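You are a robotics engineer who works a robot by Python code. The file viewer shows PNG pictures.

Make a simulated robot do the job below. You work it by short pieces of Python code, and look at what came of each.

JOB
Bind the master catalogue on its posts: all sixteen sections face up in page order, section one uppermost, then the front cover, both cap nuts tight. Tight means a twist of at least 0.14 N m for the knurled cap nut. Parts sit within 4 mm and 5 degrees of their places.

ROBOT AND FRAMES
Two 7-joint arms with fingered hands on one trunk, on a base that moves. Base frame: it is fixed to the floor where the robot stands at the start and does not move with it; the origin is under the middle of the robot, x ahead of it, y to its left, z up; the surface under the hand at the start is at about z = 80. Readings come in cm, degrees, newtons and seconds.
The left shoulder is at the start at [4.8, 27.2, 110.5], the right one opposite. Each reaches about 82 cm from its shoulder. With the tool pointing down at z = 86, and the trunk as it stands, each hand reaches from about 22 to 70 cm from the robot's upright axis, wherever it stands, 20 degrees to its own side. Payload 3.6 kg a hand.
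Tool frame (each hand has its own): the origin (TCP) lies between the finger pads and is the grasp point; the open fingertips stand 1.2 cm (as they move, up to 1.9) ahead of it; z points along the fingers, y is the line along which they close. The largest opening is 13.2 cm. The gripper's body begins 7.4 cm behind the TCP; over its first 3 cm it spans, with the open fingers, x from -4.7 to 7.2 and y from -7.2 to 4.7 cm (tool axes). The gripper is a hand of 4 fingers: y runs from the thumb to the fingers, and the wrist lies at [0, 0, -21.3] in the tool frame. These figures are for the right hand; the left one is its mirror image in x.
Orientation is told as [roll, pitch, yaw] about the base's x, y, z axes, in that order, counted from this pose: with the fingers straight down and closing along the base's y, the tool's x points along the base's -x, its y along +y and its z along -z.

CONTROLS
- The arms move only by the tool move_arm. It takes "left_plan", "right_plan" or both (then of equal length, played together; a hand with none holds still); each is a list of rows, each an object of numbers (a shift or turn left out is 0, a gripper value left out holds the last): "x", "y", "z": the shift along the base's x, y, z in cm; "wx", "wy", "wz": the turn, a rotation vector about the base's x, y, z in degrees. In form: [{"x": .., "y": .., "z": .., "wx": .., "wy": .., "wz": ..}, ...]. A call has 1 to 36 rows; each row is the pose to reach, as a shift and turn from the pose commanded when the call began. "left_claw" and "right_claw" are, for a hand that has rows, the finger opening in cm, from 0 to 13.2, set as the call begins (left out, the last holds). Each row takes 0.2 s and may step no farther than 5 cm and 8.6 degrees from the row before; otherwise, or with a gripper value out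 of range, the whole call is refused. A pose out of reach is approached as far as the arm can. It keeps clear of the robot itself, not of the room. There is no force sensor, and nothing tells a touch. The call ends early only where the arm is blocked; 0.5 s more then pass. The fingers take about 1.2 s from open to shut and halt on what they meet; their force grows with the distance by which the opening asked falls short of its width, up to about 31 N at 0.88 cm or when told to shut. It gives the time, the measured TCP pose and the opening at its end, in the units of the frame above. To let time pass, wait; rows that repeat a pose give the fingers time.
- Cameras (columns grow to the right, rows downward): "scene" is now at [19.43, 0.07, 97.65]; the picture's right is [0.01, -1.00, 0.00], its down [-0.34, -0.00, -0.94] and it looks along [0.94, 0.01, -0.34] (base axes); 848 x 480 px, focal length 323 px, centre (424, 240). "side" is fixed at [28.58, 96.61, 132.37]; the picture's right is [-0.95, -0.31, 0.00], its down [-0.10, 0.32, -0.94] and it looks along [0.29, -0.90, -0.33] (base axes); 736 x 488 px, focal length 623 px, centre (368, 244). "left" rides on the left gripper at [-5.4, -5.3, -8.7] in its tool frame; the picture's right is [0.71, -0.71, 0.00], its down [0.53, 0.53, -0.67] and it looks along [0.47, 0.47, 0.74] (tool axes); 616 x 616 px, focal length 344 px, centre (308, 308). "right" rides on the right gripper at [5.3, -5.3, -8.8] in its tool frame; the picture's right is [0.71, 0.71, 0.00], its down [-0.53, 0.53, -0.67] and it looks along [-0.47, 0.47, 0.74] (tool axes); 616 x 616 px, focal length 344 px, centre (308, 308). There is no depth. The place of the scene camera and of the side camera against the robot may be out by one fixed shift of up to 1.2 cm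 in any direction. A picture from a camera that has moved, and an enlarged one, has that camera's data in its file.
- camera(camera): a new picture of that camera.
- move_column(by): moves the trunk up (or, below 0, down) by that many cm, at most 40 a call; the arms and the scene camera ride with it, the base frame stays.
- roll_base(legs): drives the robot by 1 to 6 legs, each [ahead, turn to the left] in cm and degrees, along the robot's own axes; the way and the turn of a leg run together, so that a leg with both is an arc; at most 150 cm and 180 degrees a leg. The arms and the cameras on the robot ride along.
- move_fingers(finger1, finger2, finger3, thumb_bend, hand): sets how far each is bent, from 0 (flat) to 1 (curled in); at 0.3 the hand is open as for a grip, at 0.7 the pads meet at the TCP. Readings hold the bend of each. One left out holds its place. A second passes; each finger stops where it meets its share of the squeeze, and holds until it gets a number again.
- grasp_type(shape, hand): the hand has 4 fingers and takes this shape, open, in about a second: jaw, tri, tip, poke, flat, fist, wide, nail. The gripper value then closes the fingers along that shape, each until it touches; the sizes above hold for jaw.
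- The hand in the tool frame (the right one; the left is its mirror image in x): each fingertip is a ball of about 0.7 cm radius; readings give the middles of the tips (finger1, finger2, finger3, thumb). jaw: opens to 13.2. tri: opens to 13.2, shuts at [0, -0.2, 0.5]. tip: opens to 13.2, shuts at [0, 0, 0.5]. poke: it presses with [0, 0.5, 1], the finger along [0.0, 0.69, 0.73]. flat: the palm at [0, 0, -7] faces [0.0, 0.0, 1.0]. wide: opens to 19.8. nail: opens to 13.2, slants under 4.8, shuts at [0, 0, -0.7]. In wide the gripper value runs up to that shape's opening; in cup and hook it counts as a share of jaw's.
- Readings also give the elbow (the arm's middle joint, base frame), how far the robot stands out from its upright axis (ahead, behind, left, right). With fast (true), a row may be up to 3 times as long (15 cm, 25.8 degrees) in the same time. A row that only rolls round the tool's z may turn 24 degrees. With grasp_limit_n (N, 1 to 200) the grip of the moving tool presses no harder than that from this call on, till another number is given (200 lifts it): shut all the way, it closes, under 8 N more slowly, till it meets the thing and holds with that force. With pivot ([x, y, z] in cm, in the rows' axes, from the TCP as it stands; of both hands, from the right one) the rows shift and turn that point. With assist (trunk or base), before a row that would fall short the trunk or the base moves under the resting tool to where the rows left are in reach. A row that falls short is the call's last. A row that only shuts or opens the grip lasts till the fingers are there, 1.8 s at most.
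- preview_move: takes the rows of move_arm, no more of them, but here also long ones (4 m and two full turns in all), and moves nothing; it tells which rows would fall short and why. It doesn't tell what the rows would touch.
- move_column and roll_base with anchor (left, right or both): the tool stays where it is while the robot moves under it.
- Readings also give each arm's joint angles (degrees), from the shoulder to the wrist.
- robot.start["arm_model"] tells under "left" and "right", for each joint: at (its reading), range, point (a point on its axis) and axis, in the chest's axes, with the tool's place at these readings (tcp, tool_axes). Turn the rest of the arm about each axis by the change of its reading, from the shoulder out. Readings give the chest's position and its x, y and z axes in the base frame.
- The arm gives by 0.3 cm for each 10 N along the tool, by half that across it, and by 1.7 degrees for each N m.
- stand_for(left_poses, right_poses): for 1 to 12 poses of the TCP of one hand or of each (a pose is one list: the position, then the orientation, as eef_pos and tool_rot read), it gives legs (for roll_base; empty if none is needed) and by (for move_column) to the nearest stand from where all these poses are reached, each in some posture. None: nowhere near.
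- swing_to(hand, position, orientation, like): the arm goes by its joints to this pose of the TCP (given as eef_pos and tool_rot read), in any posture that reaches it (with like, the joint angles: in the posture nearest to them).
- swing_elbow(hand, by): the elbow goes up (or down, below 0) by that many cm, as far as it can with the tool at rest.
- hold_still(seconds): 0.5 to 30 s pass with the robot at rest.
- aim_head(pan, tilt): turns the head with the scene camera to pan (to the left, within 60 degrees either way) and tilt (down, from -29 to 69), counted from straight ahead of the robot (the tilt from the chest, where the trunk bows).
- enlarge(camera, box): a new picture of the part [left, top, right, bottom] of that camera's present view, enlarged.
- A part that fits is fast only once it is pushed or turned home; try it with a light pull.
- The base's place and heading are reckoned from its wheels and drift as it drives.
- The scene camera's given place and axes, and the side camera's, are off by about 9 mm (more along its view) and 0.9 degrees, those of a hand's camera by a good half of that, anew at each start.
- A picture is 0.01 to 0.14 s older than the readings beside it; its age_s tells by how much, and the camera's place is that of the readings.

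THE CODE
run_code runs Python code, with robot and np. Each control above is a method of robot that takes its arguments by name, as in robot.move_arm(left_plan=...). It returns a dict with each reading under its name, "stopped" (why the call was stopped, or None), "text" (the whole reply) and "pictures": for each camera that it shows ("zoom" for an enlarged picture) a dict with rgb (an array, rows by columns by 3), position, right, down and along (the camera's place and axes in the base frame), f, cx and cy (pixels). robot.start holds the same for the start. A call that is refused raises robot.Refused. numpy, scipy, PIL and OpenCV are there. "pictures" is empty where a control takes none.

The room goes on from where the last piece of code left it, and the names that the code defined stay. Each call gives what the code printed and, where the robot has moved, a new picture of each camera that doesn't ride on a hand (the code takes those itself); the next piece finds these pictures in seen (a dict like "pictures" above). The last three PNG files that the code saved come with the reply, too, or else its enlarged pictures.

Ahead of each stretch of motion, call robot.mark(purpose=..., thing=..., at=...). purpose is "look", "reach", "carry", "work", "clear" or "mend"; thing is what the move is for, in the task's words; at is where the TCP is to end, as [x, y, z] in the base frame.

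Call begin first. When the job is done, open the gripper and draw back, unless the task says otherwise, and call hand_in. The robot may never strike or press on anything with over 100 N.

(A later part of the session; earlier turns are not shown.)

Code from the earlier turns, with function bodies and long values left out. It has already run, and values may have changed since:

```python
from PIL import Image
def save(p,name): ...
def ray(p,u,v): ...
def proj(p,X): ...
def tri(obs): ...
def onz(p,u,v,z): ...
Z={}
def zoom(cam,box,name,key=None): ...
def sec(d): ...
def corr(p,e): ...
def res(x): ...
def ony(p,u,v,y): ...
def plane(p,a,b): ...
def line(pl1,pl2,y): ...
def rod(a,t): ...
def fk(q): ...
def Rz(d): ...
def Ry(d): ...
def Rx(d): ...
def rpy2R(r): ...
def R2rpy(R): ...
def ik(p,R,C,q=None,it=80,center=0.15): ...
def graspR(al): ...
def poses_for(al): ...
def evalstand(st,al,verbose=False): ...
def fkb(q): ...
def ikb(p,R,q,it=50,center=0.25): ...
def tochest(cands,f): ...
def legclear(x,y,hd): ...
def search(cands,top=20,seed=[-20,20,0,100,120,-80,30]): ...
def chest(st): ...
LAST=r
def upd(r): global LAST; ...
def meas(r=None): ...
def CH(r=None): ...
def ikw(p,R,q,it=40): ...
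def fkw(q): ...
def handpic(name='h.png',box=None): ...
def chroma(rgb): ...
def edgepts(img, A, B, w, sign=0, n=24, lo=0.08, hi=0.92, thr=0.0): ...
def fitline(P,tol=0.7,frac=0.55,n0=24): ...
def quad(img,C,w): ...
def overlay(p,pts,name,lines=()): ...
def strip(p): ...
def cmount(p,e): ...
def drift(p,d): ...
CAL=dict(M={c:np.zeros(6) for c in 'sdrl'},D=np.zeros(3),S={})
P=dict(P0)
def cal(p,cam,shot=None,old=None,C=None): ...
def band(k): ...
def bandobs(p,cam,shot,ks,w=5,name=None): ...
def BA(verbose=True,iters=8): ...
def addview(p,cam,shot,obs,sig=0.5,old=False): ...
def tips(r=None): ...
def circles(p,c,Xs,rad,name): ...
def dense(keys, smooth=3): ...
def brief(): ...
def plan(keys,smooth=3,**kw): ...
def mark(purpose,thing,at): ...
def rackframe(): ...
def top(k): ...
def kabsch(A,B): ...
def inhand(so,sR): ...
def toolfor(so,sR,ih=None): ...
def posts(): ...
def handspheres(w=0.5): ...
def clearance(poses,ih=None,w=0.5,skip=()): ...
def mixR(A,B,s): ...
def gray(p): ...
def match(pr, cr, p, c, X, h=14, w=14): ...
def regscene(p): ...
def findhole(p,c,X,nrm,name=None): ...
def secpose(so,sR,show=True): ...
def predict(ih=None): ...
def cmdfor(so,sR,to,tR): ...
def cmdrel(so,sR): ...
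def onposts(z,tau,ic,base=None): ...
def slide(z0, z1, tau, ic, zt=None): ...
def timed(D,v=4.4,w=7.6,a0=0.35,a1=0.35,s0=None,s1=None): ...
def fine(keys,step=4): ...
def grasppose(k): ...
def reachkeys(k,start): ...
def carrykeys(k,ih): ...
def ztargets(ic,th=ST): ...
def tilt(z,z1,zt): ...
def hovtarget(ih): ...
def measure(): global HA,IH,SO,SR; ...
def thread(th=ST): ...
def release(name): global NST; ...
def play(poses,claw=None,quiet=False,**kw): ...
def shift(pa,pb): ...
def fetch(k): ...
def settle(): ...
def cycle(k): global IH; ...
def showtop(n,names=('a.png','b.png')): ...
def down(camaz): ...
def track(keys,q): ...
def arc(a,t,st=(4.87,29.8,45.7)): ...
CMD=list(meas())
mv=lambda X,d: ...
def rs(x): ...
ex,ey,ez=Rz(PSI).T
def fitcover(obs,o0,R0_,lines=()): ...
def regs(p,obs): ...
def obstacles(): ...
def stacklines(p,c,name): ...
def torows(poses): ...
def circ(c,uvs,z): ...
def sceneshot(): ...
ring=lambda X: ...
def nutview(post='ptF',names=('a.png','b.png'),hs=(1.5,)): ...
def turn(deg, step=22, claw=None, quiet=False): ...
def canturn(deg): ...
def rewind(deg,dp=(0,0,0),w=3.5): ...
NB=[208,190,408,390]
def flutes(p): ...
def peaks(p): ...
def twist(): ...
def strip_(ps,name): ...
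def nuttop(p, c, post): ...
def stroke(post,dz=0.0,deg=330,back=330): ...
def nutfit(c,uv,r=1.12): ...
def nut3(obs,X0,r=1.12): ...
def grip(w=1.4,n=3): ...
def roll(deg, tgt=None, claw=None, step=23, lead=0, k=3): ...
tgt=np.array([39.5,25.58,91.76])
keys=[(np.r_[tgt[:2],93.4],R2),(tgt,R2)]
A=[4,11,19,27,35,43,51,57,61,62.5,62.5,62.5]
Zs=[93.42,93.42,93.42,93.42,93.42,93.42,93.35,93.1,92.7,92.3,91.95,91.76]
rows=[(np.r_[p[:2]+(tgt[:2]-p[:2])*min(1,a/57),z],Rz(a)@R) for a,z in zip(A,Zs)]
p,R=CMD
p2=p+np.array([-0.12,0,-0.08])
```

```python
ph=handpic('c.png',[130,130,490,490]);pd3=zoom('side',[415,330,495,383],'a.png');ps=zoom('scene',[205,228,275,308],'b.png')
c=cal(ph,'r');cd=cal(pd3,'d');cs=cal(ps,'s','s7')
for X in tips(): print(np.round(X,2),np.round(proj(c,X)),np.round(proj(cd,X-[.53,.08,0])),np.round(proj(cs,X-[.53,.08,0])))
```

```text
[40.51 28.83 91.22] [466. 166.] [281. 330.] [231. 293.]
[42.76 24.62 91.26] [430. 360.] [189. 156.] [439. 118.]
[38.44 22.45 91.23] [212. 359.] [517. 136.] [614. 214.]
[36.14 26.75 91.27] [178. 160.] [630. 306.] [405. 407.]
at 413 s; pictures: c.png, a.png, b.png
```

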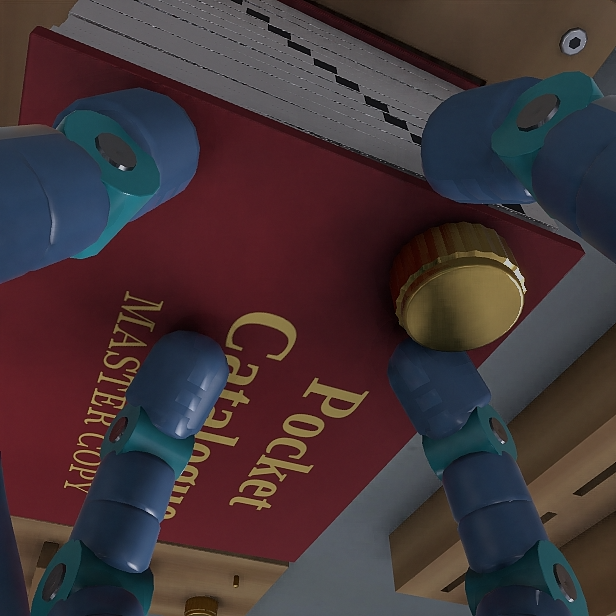

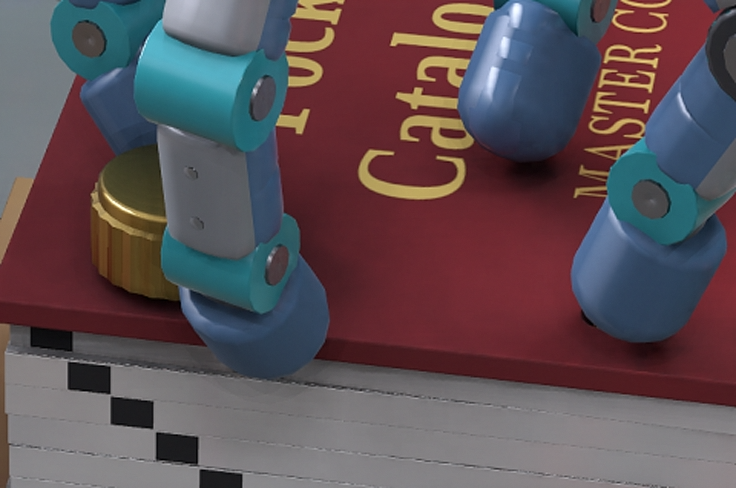

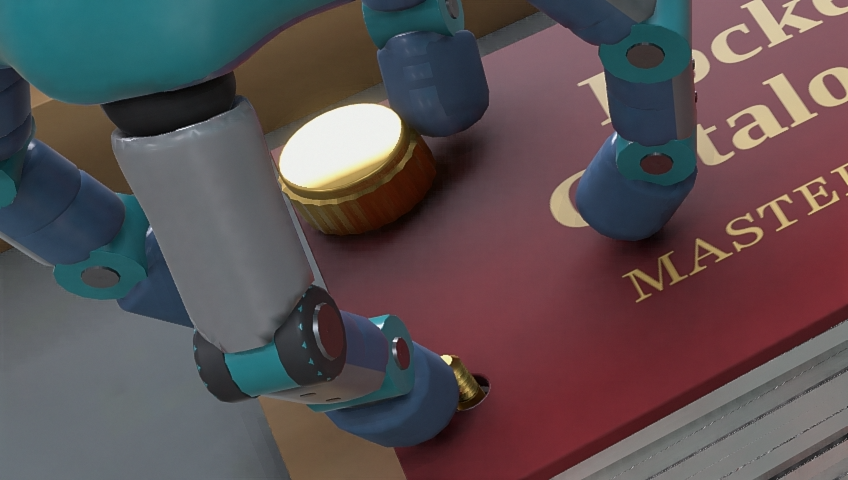

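```python
p,R=CMD;p2=p+np.array([0.18,0.08,0.03])
play([(p+(p2-p)*min(1,a/2.5),Rz(a)@R) for a in(1.2,2.6,3.8,4.5)]);print(LAST['right_fingertips']);print(tips())
ps=zoom('scene',[180,220,310,320],'b.png');a=zoom('scene',[250,265,400,370],'a.png');b=zoom('side',[395,370,525,456],'c.png')
```

```text
t 414.5 p [39.77 25.69 91.63] err [ 0.21  0.03 -0.08] [ 0.27 -0.17 -0.19] w 5.41 q [22.2, 10.1, -25.6, 92.3, 19.5, -106.0, 72.9] stop None
[[3.33, 0.0, 0.49], [0.01, 3.43, 0.44], [-3.38, -0.02, 0.46], [-0.02, -3.3, 0.48]]
[[40.53 28.93 91.16]
 [43.11 24.92 91.2 ]
 [38.98 22.41 91.15]
 [36.55 26.43 91.14]]
at 415 s; pictures: scene, side, b.png, a.png, c.png
```

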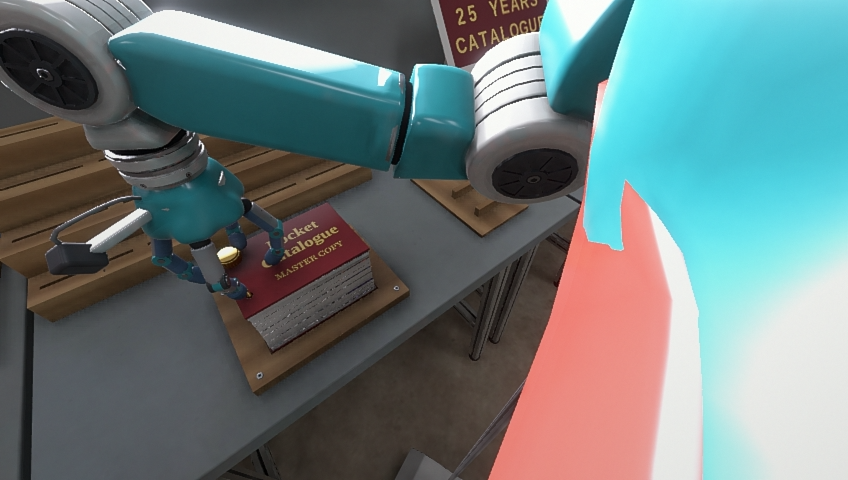

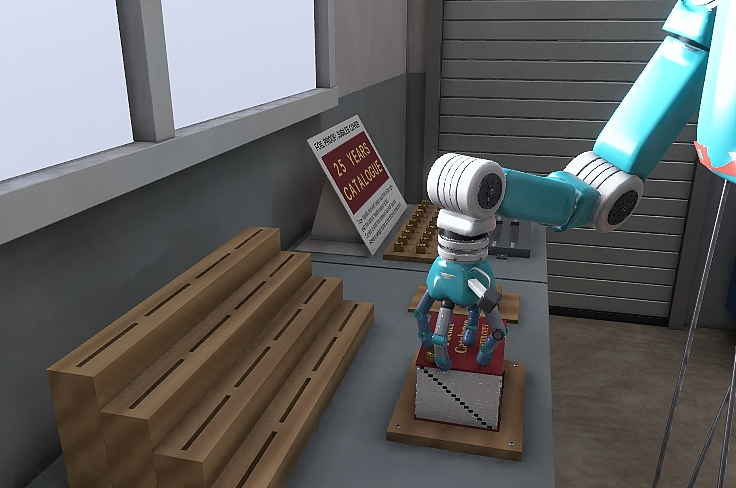

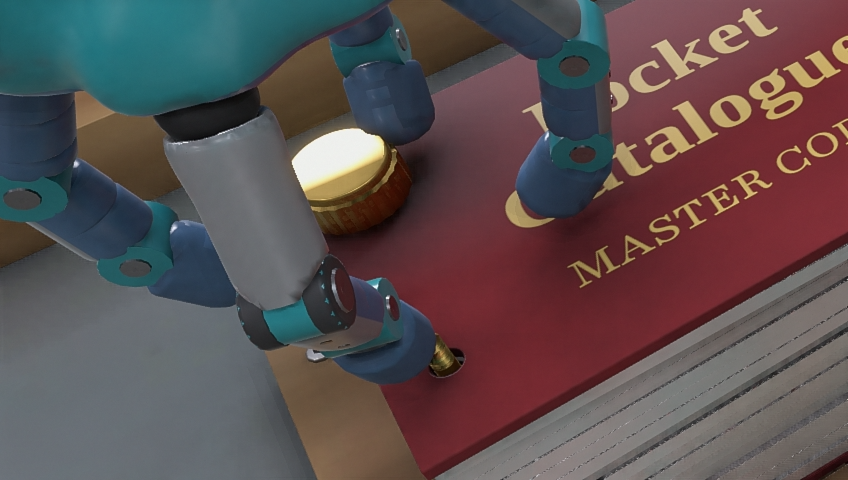

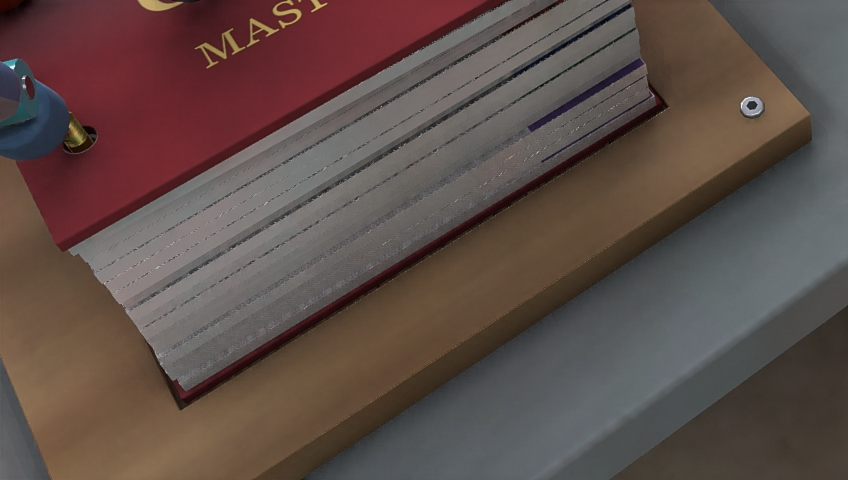

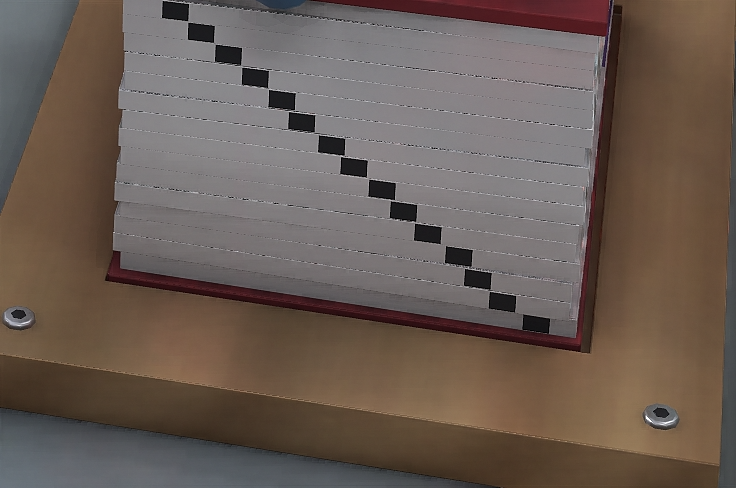

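```python
p,R=CMD;tgt=np.array([42.2,26.33,91.52]);mark('reach','cap nut on the far post',tgt)
rows=[]
for f,z,a in[(0,91.85,-2),(0.02,92.4,-4),(.12,93.0,-5),(.4,93.3,-5),(.72,93.2,-5),(.93,92.75,-5),(1,92.2,-5),(1,91.75,-5),(1,91.52,-5)]:
    rows.append((np.r_[p[:2]+(tgt[:2]-p[:2])*f,z],Rz(a)@R))
play(rows);print(LAST['right_fingertips'])
pd,ps,cd,cs=nutview('ptF',hs=(0.42,));print(nuttop(pd,cd,'ptF'));h=handpic('c.png',NB)
```

```text
t 416.7 p [42.2  26.32 91.47] err [ 0.   -0.01 -0.05] [ 0.19 -0.06  0.11] w 5.52 q [25.6, 9.0, -23.0, 85.7, 19.1, -104.0, 74.1] stop None
[[3.33, 0.0, 0.49], [0.01, 3.43, 0.44], [-3.38, -0.02, 0.46], [0.0, -3.35, 0.5]]
175
at 417 s; pictures: scene, side, a.png, b.png, c.png
```

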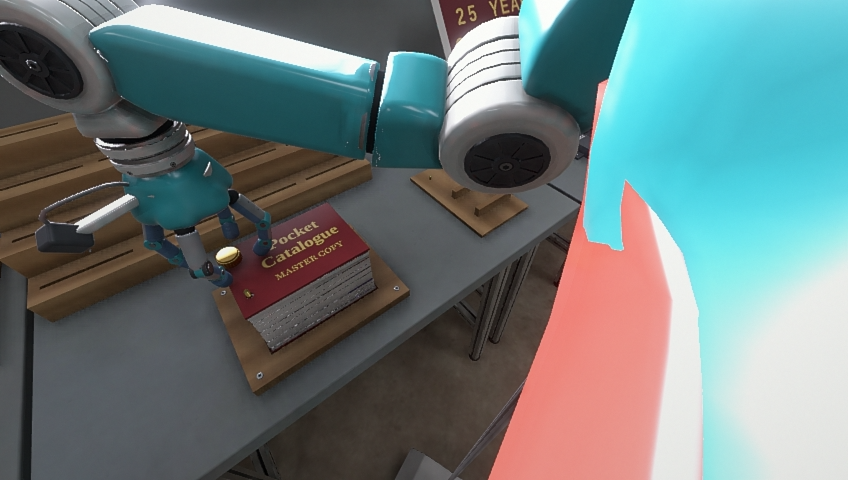

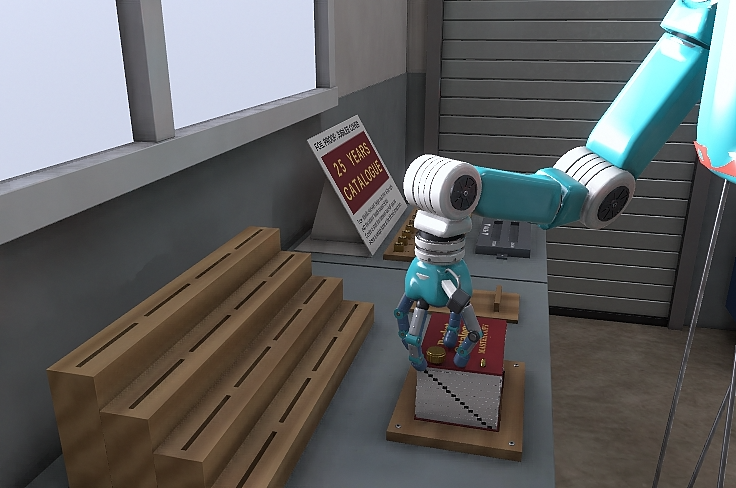

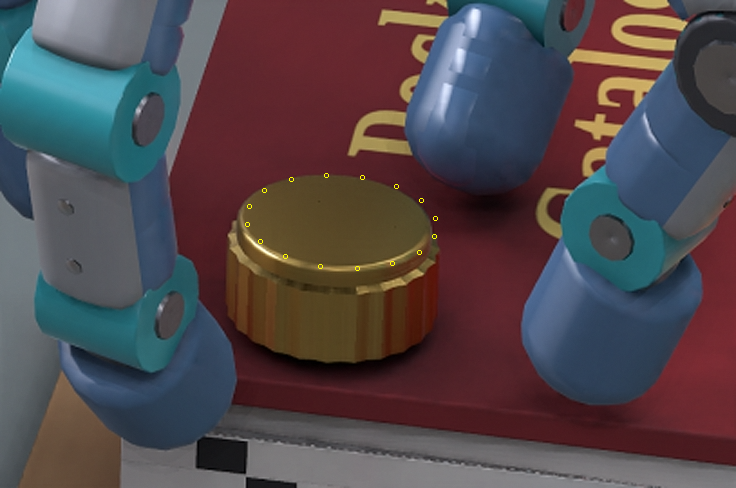

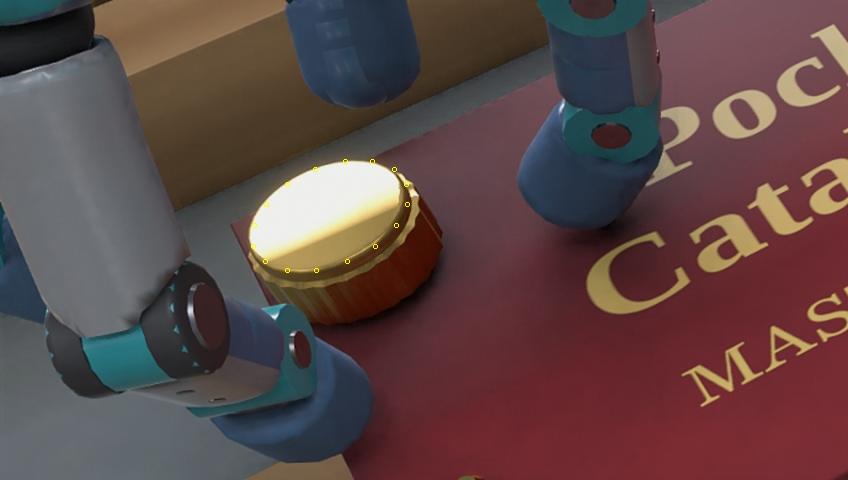

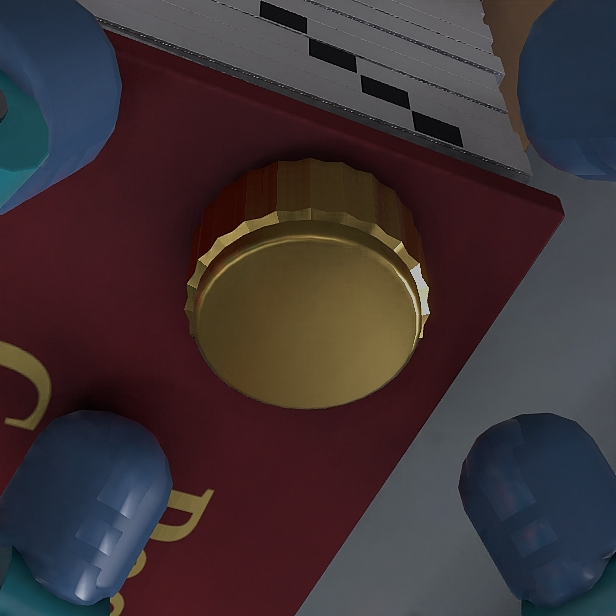

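```python
p,R=CMD;CMD_t=p+np.array([-0.1,0.14,0.0]);mark('work','cap nut on the far post: try it for tightness',CMD_t)
play([(CMD_t,R.copy())]*4,claw=1.4);T=np.array(LAST['right_fingertips']);print(T)
box=[258,225,358,325]
h0=handpic('a.png',box);d0=zoom('side',[412,330,467,375],'x.png')
if LAST['right_gripper_width']<2.75 and np.linalg.norm(T[:,:2],axis=1).max()<1.9:
    p,R=CMD;play([(p.copy(),Rz(-a)@R) for a in(2,5,8)]);print(LAST['right_fingertips'])
    h1=handpic('b.png',box);d1=zoom('side',[380,300,540,420],'c.png')
```

```text
t 418.1 p [42.1  26.47 91.37] err [ 0.    0.   -0.15] [ 0.19 -0.06  0.41] w 2.43 q [25.5, 8.9, -23.1, 85.6, 19.0, -103.9, 74.0] stop None
[[ 1.5   0.04  0.41]
 [ 0.    1.52  0.39]
 [-1.55 -0.07  0.36]
 [-0.07 -1.51  0.28]]
t 419.7 p [42.24 26.4  91.39] err [ 0.14 -0.07 -0.13] [0.13 0.05 0.61] w 2.45 q [25.1, 7.3, -21.2, 85.4, 16.8, -104.4, 80.1] stop None
[[1.37, -0.01, 0.32], [-0.07, 1.51, 0.26], [-1.68, 0.02, 0.41], [0.03, -1.51, 0.24]]
at 420 s; pictures: scene, side, x.png, b.png, c.png
```

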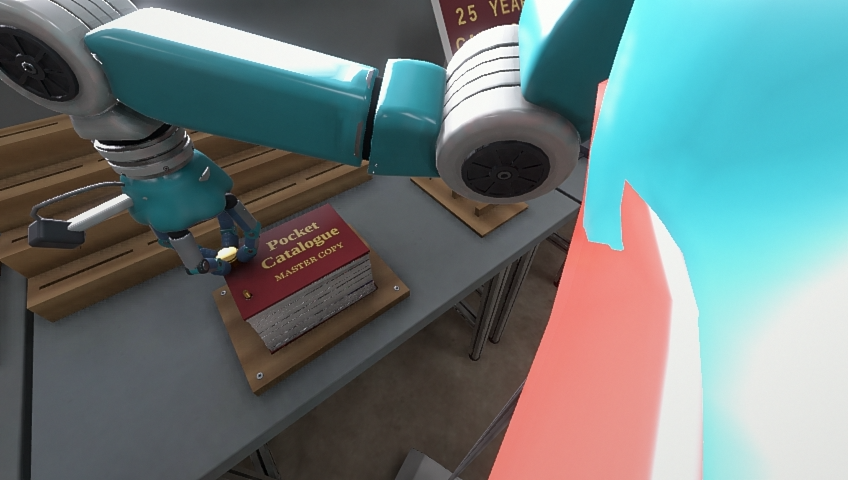

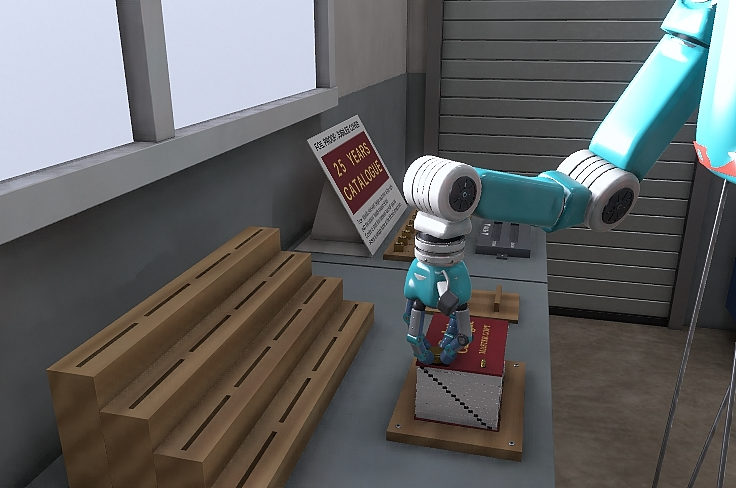

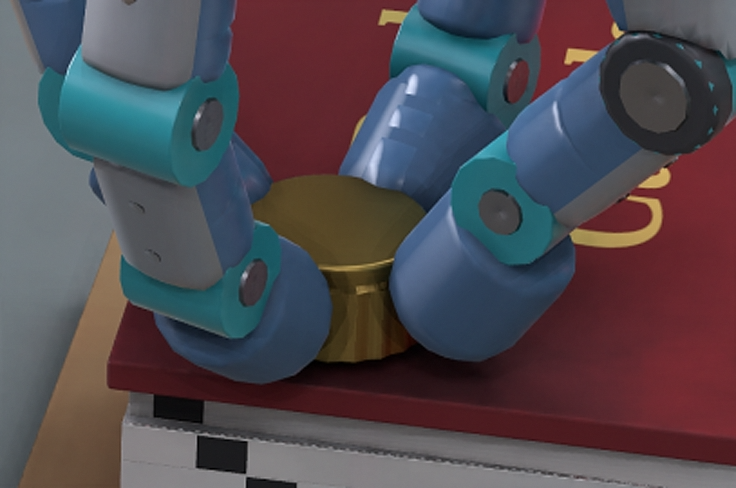

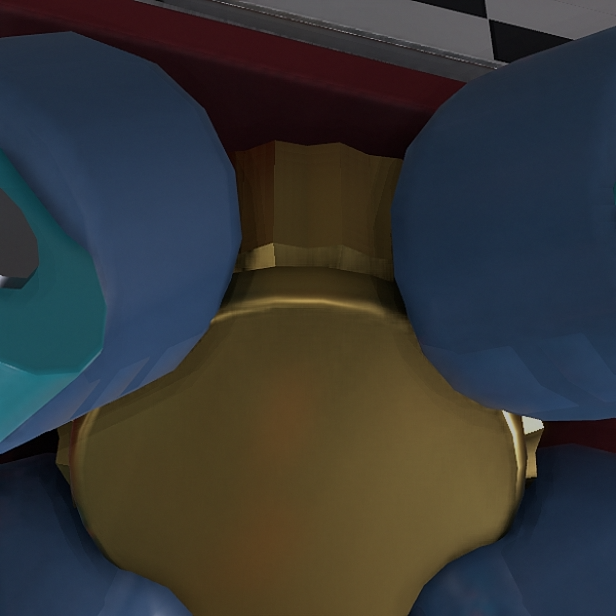

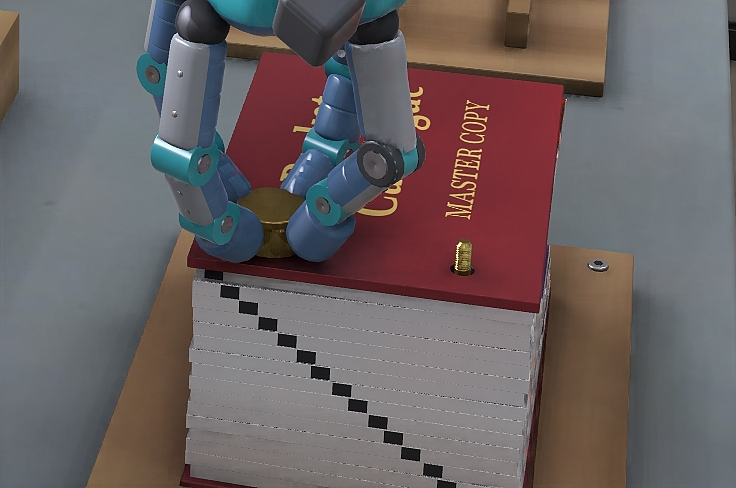

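```python
d1=zoom('side',[412,330,467,375],'x.png')
def pair(ps,boxes,name,s=3):
    ims=[Image.fromarray(np.asarray(p['rgb']).astype(np.uint8)).crop(b).resize(((b[2]-b[0])*s,(b[3]-b[1])*s),Image.BICUBIC) for p,b in zip(ps,boxes)]
    W=max(i.width for i in ims);im=Image.new('RGB',(W,sum(i.height for i in ims)));y=0
    for i in ims: im.paste(i,(0,y));y+=i.height
    a=np.asarray(im,float);Image.fromarray(np.clip(255*(a/255)**0.6,0,255).astype(np.uint8)).save(name)
pair([pd,d0,d1],[(270,270,430,370)]*3,'a.png',4)
pair([h0,h1],[(180,120,460,320)]*2,'b.png',2)
```

```text
at 420 s; pictures: x.png, a.png, b.png
```

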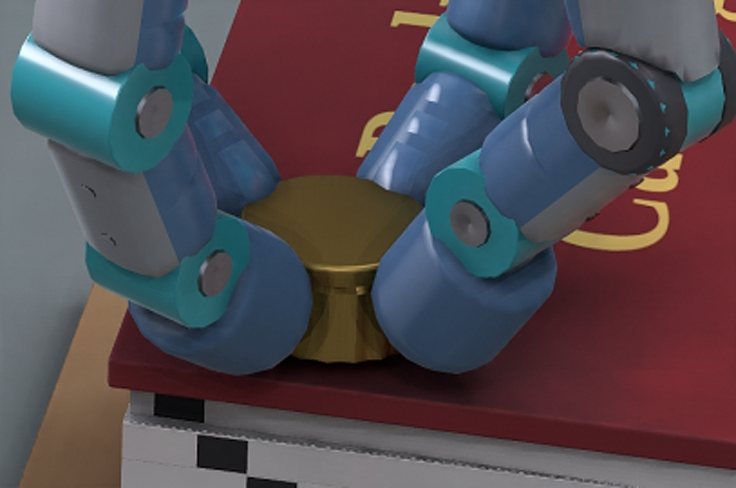

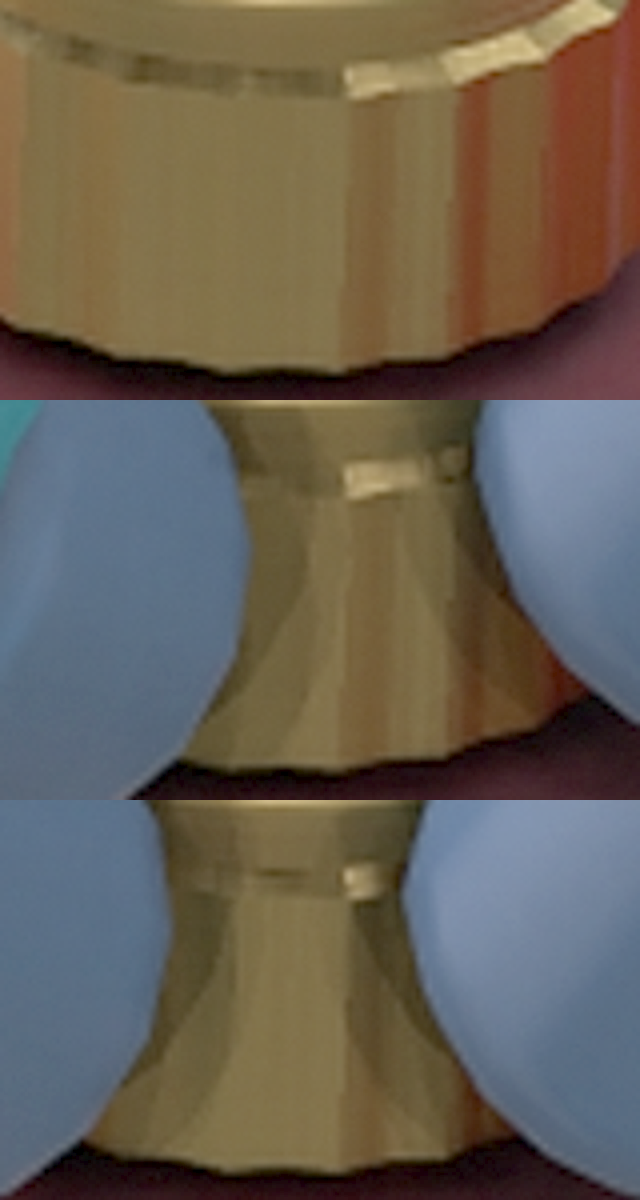

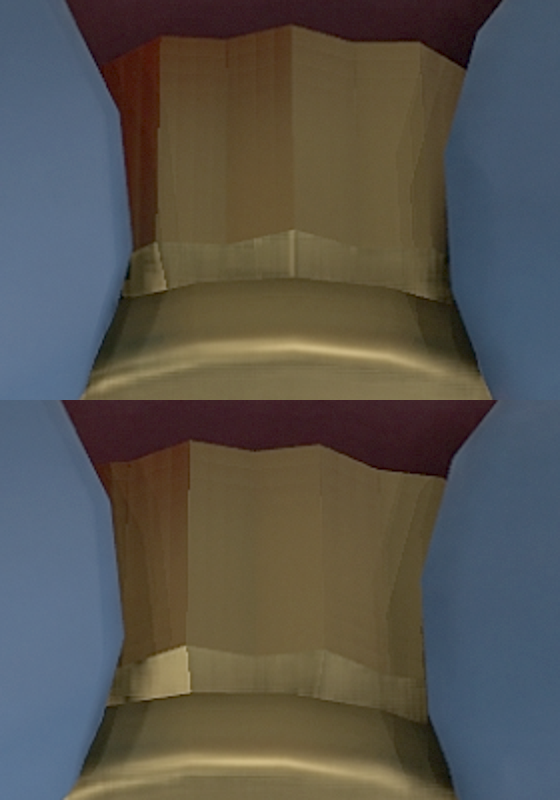

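```python
print(np.round(proj(cal(seen['side'],'d'),P['nR'])),np.round(proj(cal(seen['side'],'d'),P['nL'])))
for k in('s_c','d_c','r_c'): save(Z[k],{'s_c':'a.png','d_c':'b.png','r_c':'c.png'}[k])
```

```text
[436. 287.] [426. 298.]
at 420 s; pictures: a.png, b.png, c.png
```

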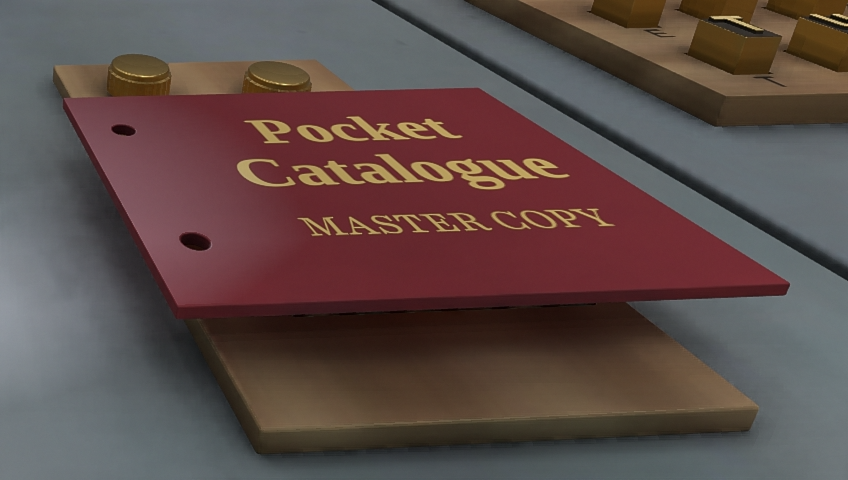

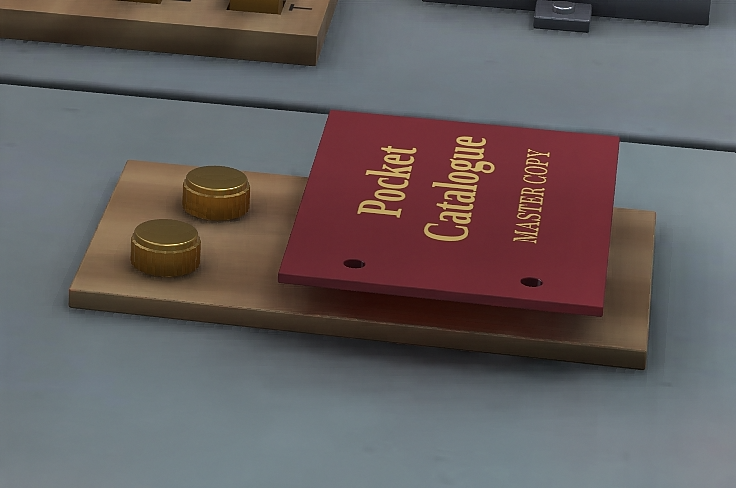

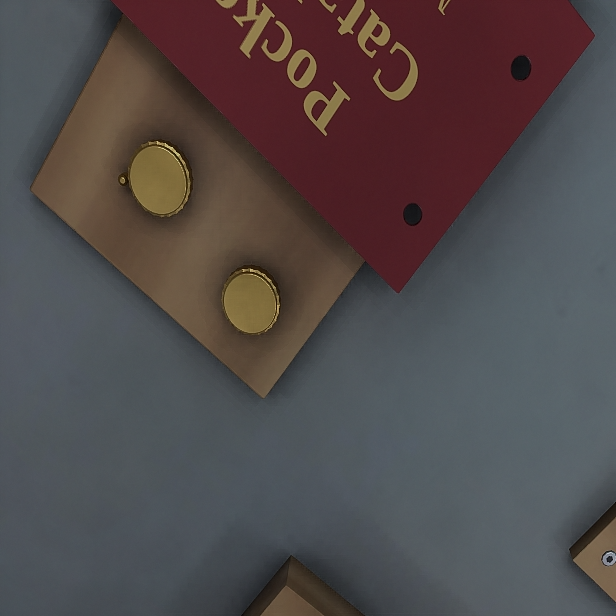

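```python
print(CAL['S'].keys())
dc=cal(Z['d_c'],'d');rc=cal(Z['r_c'],'r',old=True);sc=cal(Z['s_c'],'s',old=True)
print('tray corner',tri([(dc,69,291),(rc,263,399),(sc,53,66)]))
print('tray corner2',tri([(dc,127,160),(rc,31,188),(sc,317,60)]))
print('nL',tri([(dc,166,232),(rc,250,303),(sc,139,65)]))
print('nR',tri([(dc,216,179),(rc,159,179),(sc,277,73)]))
pair([Z['d_c']],[(110,150,270,300)],'a.png',5)
```

```text
dict_keys(['l0', 'r0', 'r1', 'r2', 'r4', 'r5', 's0', 's1', 's2', 's4', 's7'])
tray corner (array([54.25, -6.26, 81.01]), [0.02, 0.06, 0.06])
tray corner2 (array([ 55.15, -18.23,  81.05]), [0.07, 0.09, 0.1])
nL (array([51.48, -9.27, 82.38]), [0.03, 0.04, 0.04])
nR (array([ 50.86, -14.62,  82.35]), [0.04, 0.03, 0.03])
at 420 s; pictures: a.png
```

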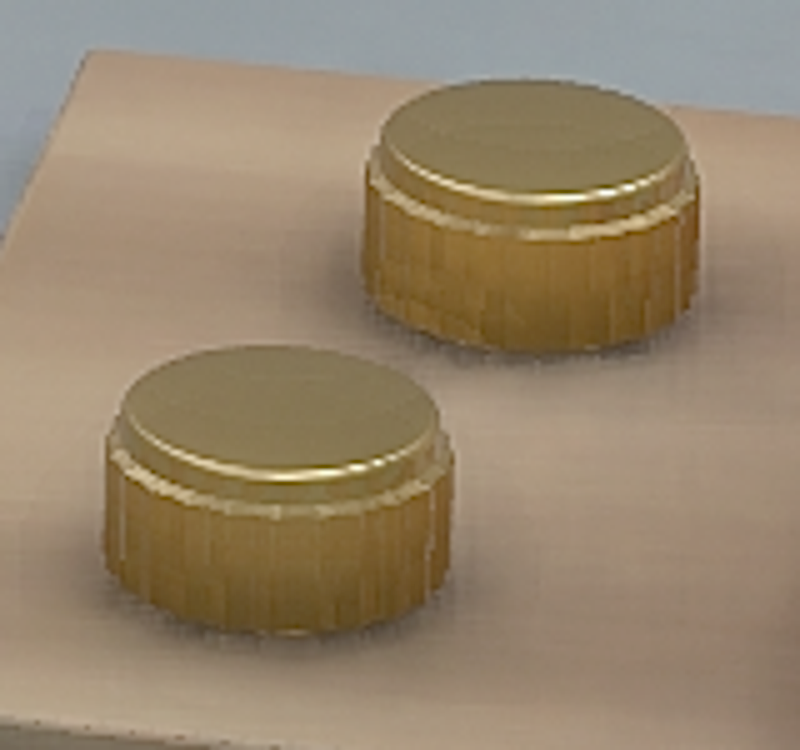

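```python
p,R=CMD;n2=np.array([51.32,-14.55,82.1])
mark('clear','cap nut on the far post',p+3*ez)
play([(p.copy(),R.copy()),(p+0.1*ez,R.copy()),(p+0.9*ez,R.copy()),(p+2.2*ez,Rz(3)@R)],claw=4.2)
keys=[(np.array([43.2,22,96.]),down(125)),(np.array([48.5,0,95.]),down(190)),(np.r_[n2[:2],89.5],down(228)),(np.r_[n2[:2],85.5],down(230))]
rows=plan(keys,w=7.4);print(len(rows),clearance(rows,None,w=4.2))
print(robot.preview_move(right_plan=torows(rows))['text'][:400])
pd,ps,cd,cs=nutview('ptF',hs=(0.42,));print(nuttop(pd,cd,'ptF'))
```

```text
t 421.8 p [42.21 26.48 93.76] err [0.11 0.01 0.04] [ 0.32 -0.03  0.01] w 4.23 q [26.0, 7.9, -20.8, 89.0, 18.1, -108.4, 78.8] stop None
19 [(2.7, 'hand15', 'ptF'), (3.1, 'hand0', 'ptF'), (3.6, 'hand0', 'ptF'), (4.5, 'hand0', 'ptF'), (4.9, 'hand0', 'stack'), (4.8, 'hand0', 'stack'), (4.8, 'hand0', 'stack'), (4.7, 'hand0', 'stack'), (5.0, 'hand0', 'stack'), (6.5, 'hand0', 'stack'), (8.5, 'hand1', 'stack'), (10.8, 'hand1', 'stack'), (11.3, 'hand15', 'nL'), (10.0, 'hand15', 'nL'), (8.9, 'hand10', 'nL'), (7.7, 'hand15', 'nR'), (6.1, 'hand5', 'nL'), (3.9, 'hand5', 'nL'), (2.4, 'hand5', 'nL')]
every row is in reach
right fingertips at the last pose, as now bent (base frame): [[48.8, -15.0, 85.0], [51.0, -11.9, 85.0], [54.1, -14.1, 85.0], [51.9, -17.2, 85.0]]
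176
at 422 s; pictures: scene, side, a.png, b.png
```

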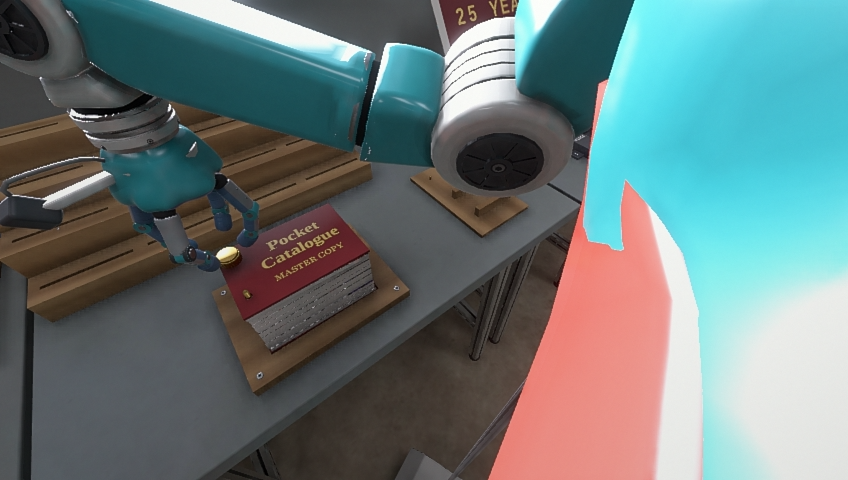

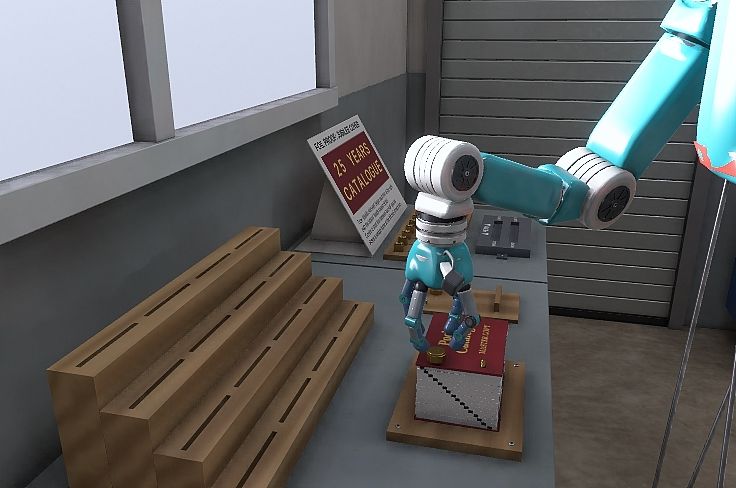

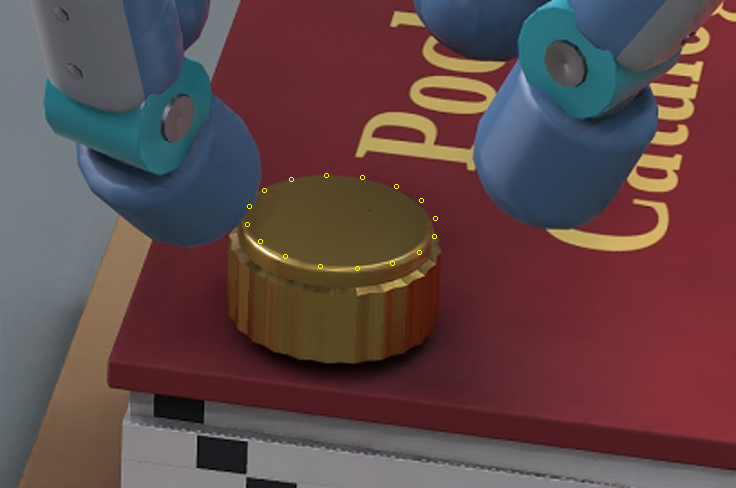

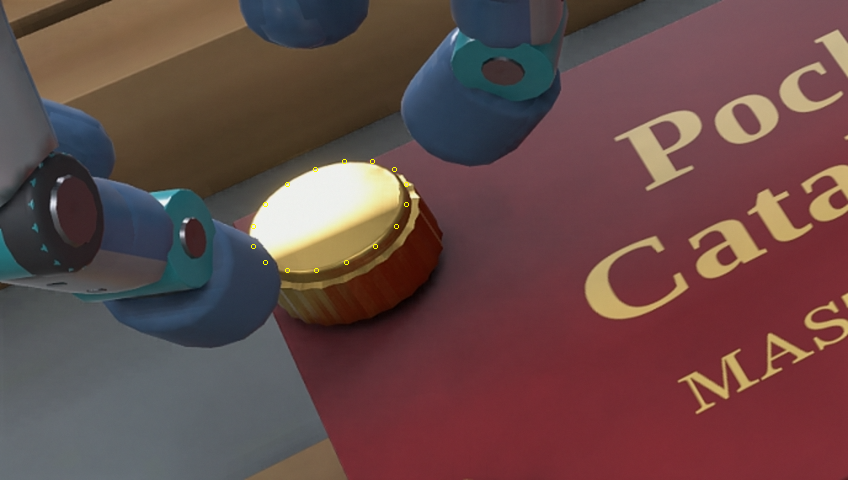

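```python
mark('reach','second cap nut',n2)
play(rows)
h=handpic('c.png',[200,110,420,330]);c=cal(h,'r');overlay(h,proj(c,ring(np.r_[n2[:2],82.35])),'c.png')
pd=zoom('side',[400,262,475,312],'a.png');ps=zoom('scene',[410,135,500,205],'b.png')
```

```text
t 426.7 p [ 51.47 -14.58  85.58] err [ 0.15 -0.03  0.08] [-0.33  0.15 -0.09] w 4.23 q [8.1, 59.9, -25.2, 72.1, 64.5, -67.6, -74.9] stop None
at 427 s; pictures: scene, side, c.png, a.png, b.png
```

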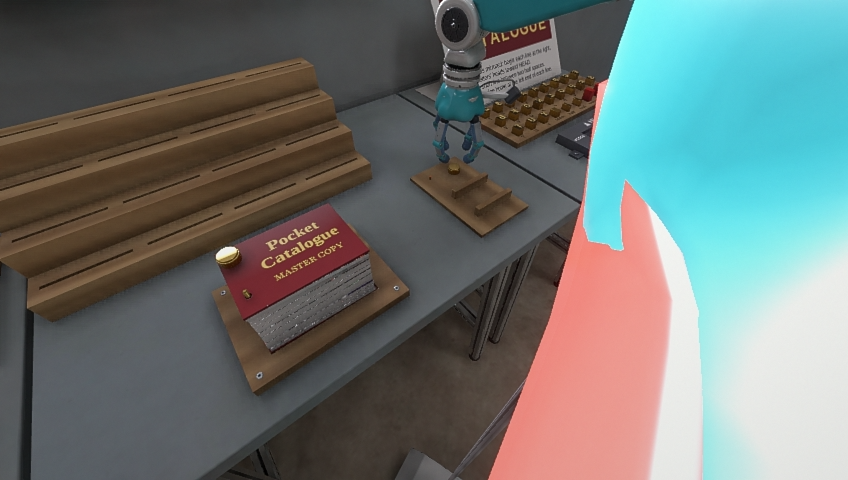

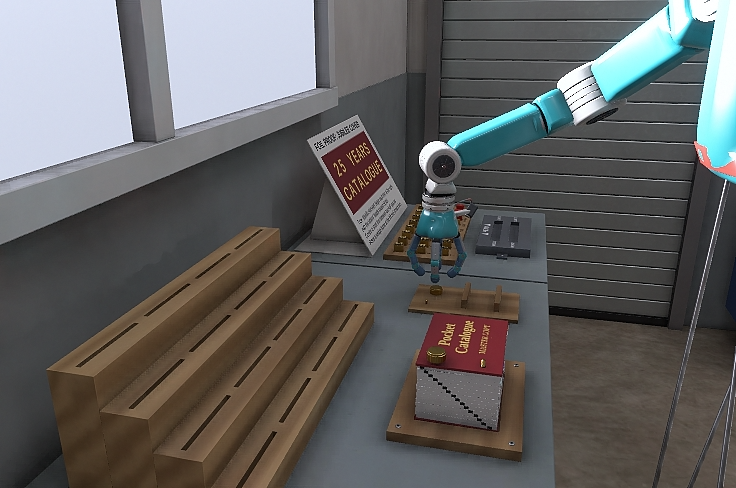

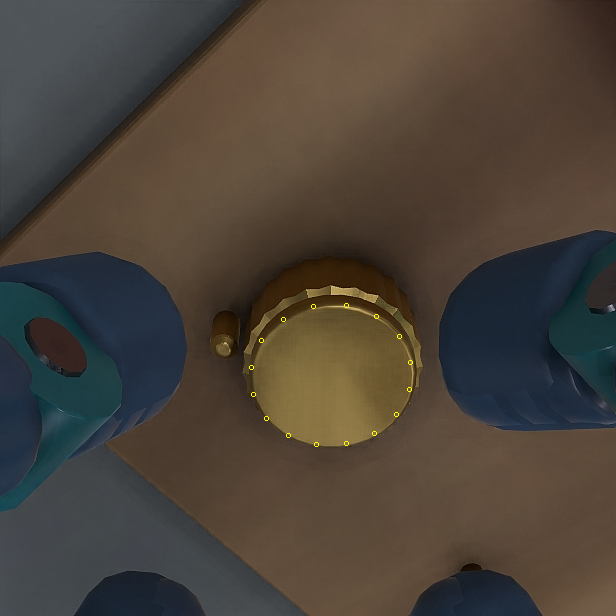

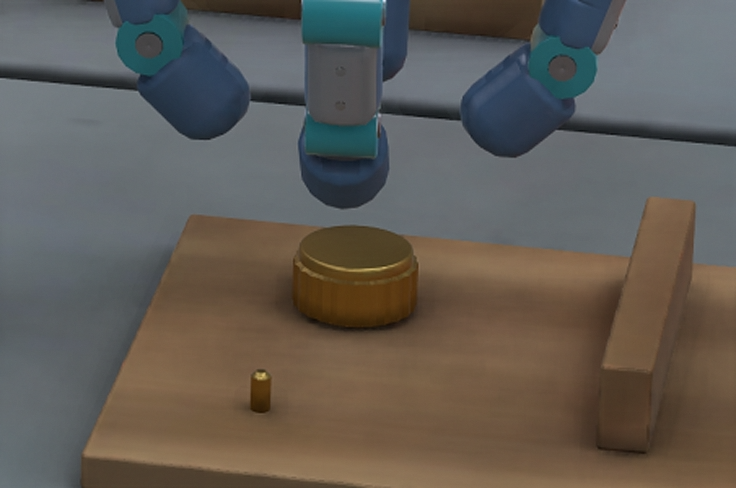

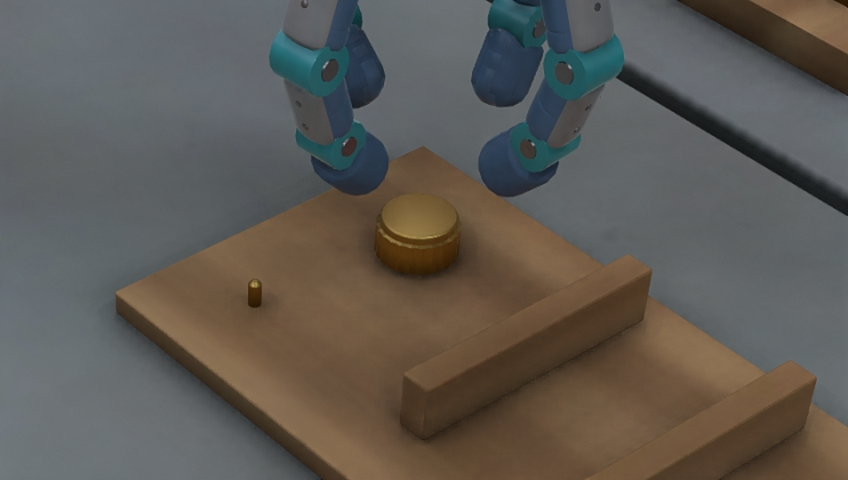

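```python
p,R=CMD;tg=np.array([51.25,-14.54,82.22])
play([(p+(tg-p)*t,R.copy()) for t in(.2,.5,.78,.94,1)],claw=3.7)
play([tuple(CMD)]*3,claw=1.4);print(LAST['right_fingertips'])
h=handpic('c.png',NB);pd=zoom('side',[400,262,475,312],'a.png')
```

```text
t 428.0 p [ 51.4  -14.65  82.31] err [ 0.15 -0.11  0.09] [-0.33  0.15 -0.09] w 3.64 q [9.8, 55.7, -27.0, 65.0, 63.0, -64.2, -78.0] stop None
t 429.4 p [ 51.36 -14.65  82.3 ] err [ 0.11 -0.11  0.08] [-0.25  0.26 -0.09] w 2.77 q [9.7, 55.7, -26.9, 65.1, 63.0, -64.2, -78.0] stop None
[[1.62, 0.04, 0.35], [0.0, 1.75, 0.33], [-1.52, -0.07, 0.32], [0.0, -1.41, 0.27]]
at 429 s; pictures: scene, side, c.png, a.png
```

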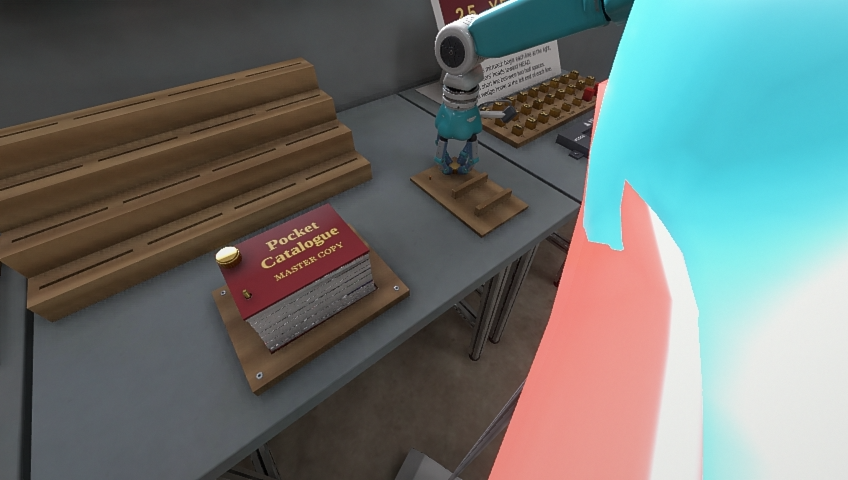

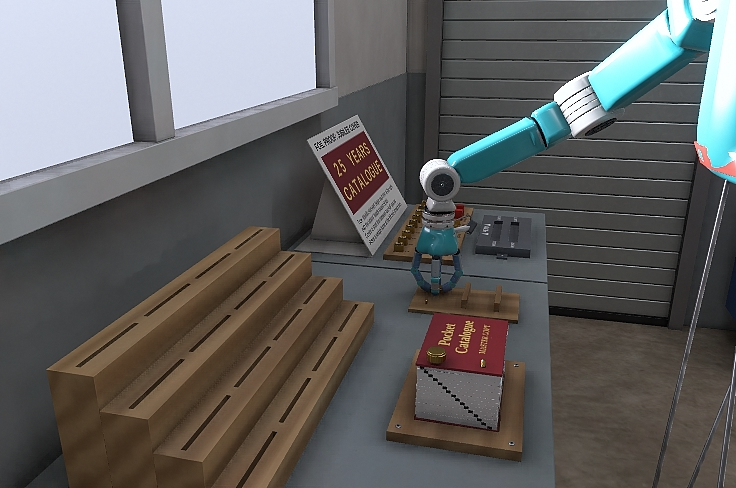

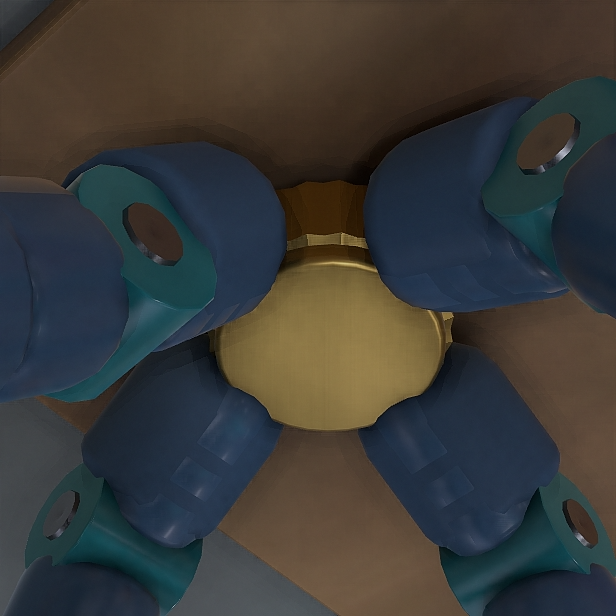

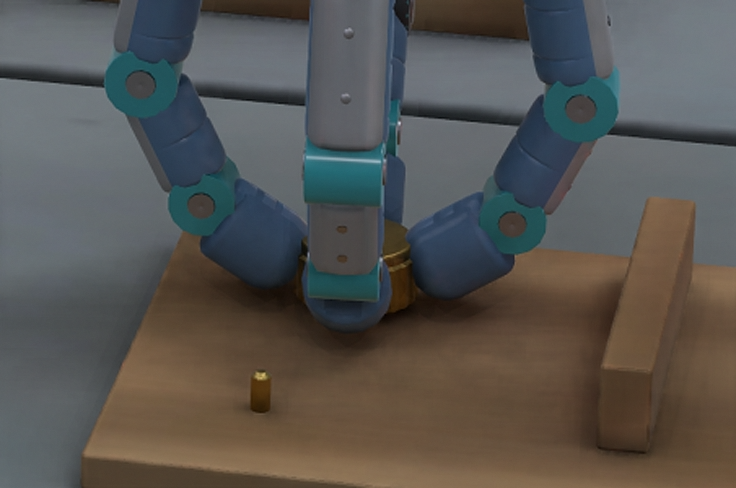

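```python
pdn=zoom('side',[456,336,511,381],'a.png');psn=zoom('scene',[212,262,292,327],'b.png')
cdn=cal(pdn,'d');csn=cal(psn,'s','s7');print(proj(cdn,P['ptN']),proj(csn,P['ptN']))
pall=zoom('scene',[205,190,400,360],'c.png')
```

```text
[376.85 251.49] [379.66 212.52]
at 429 s; pictures: a.png, b.png, c.png
```

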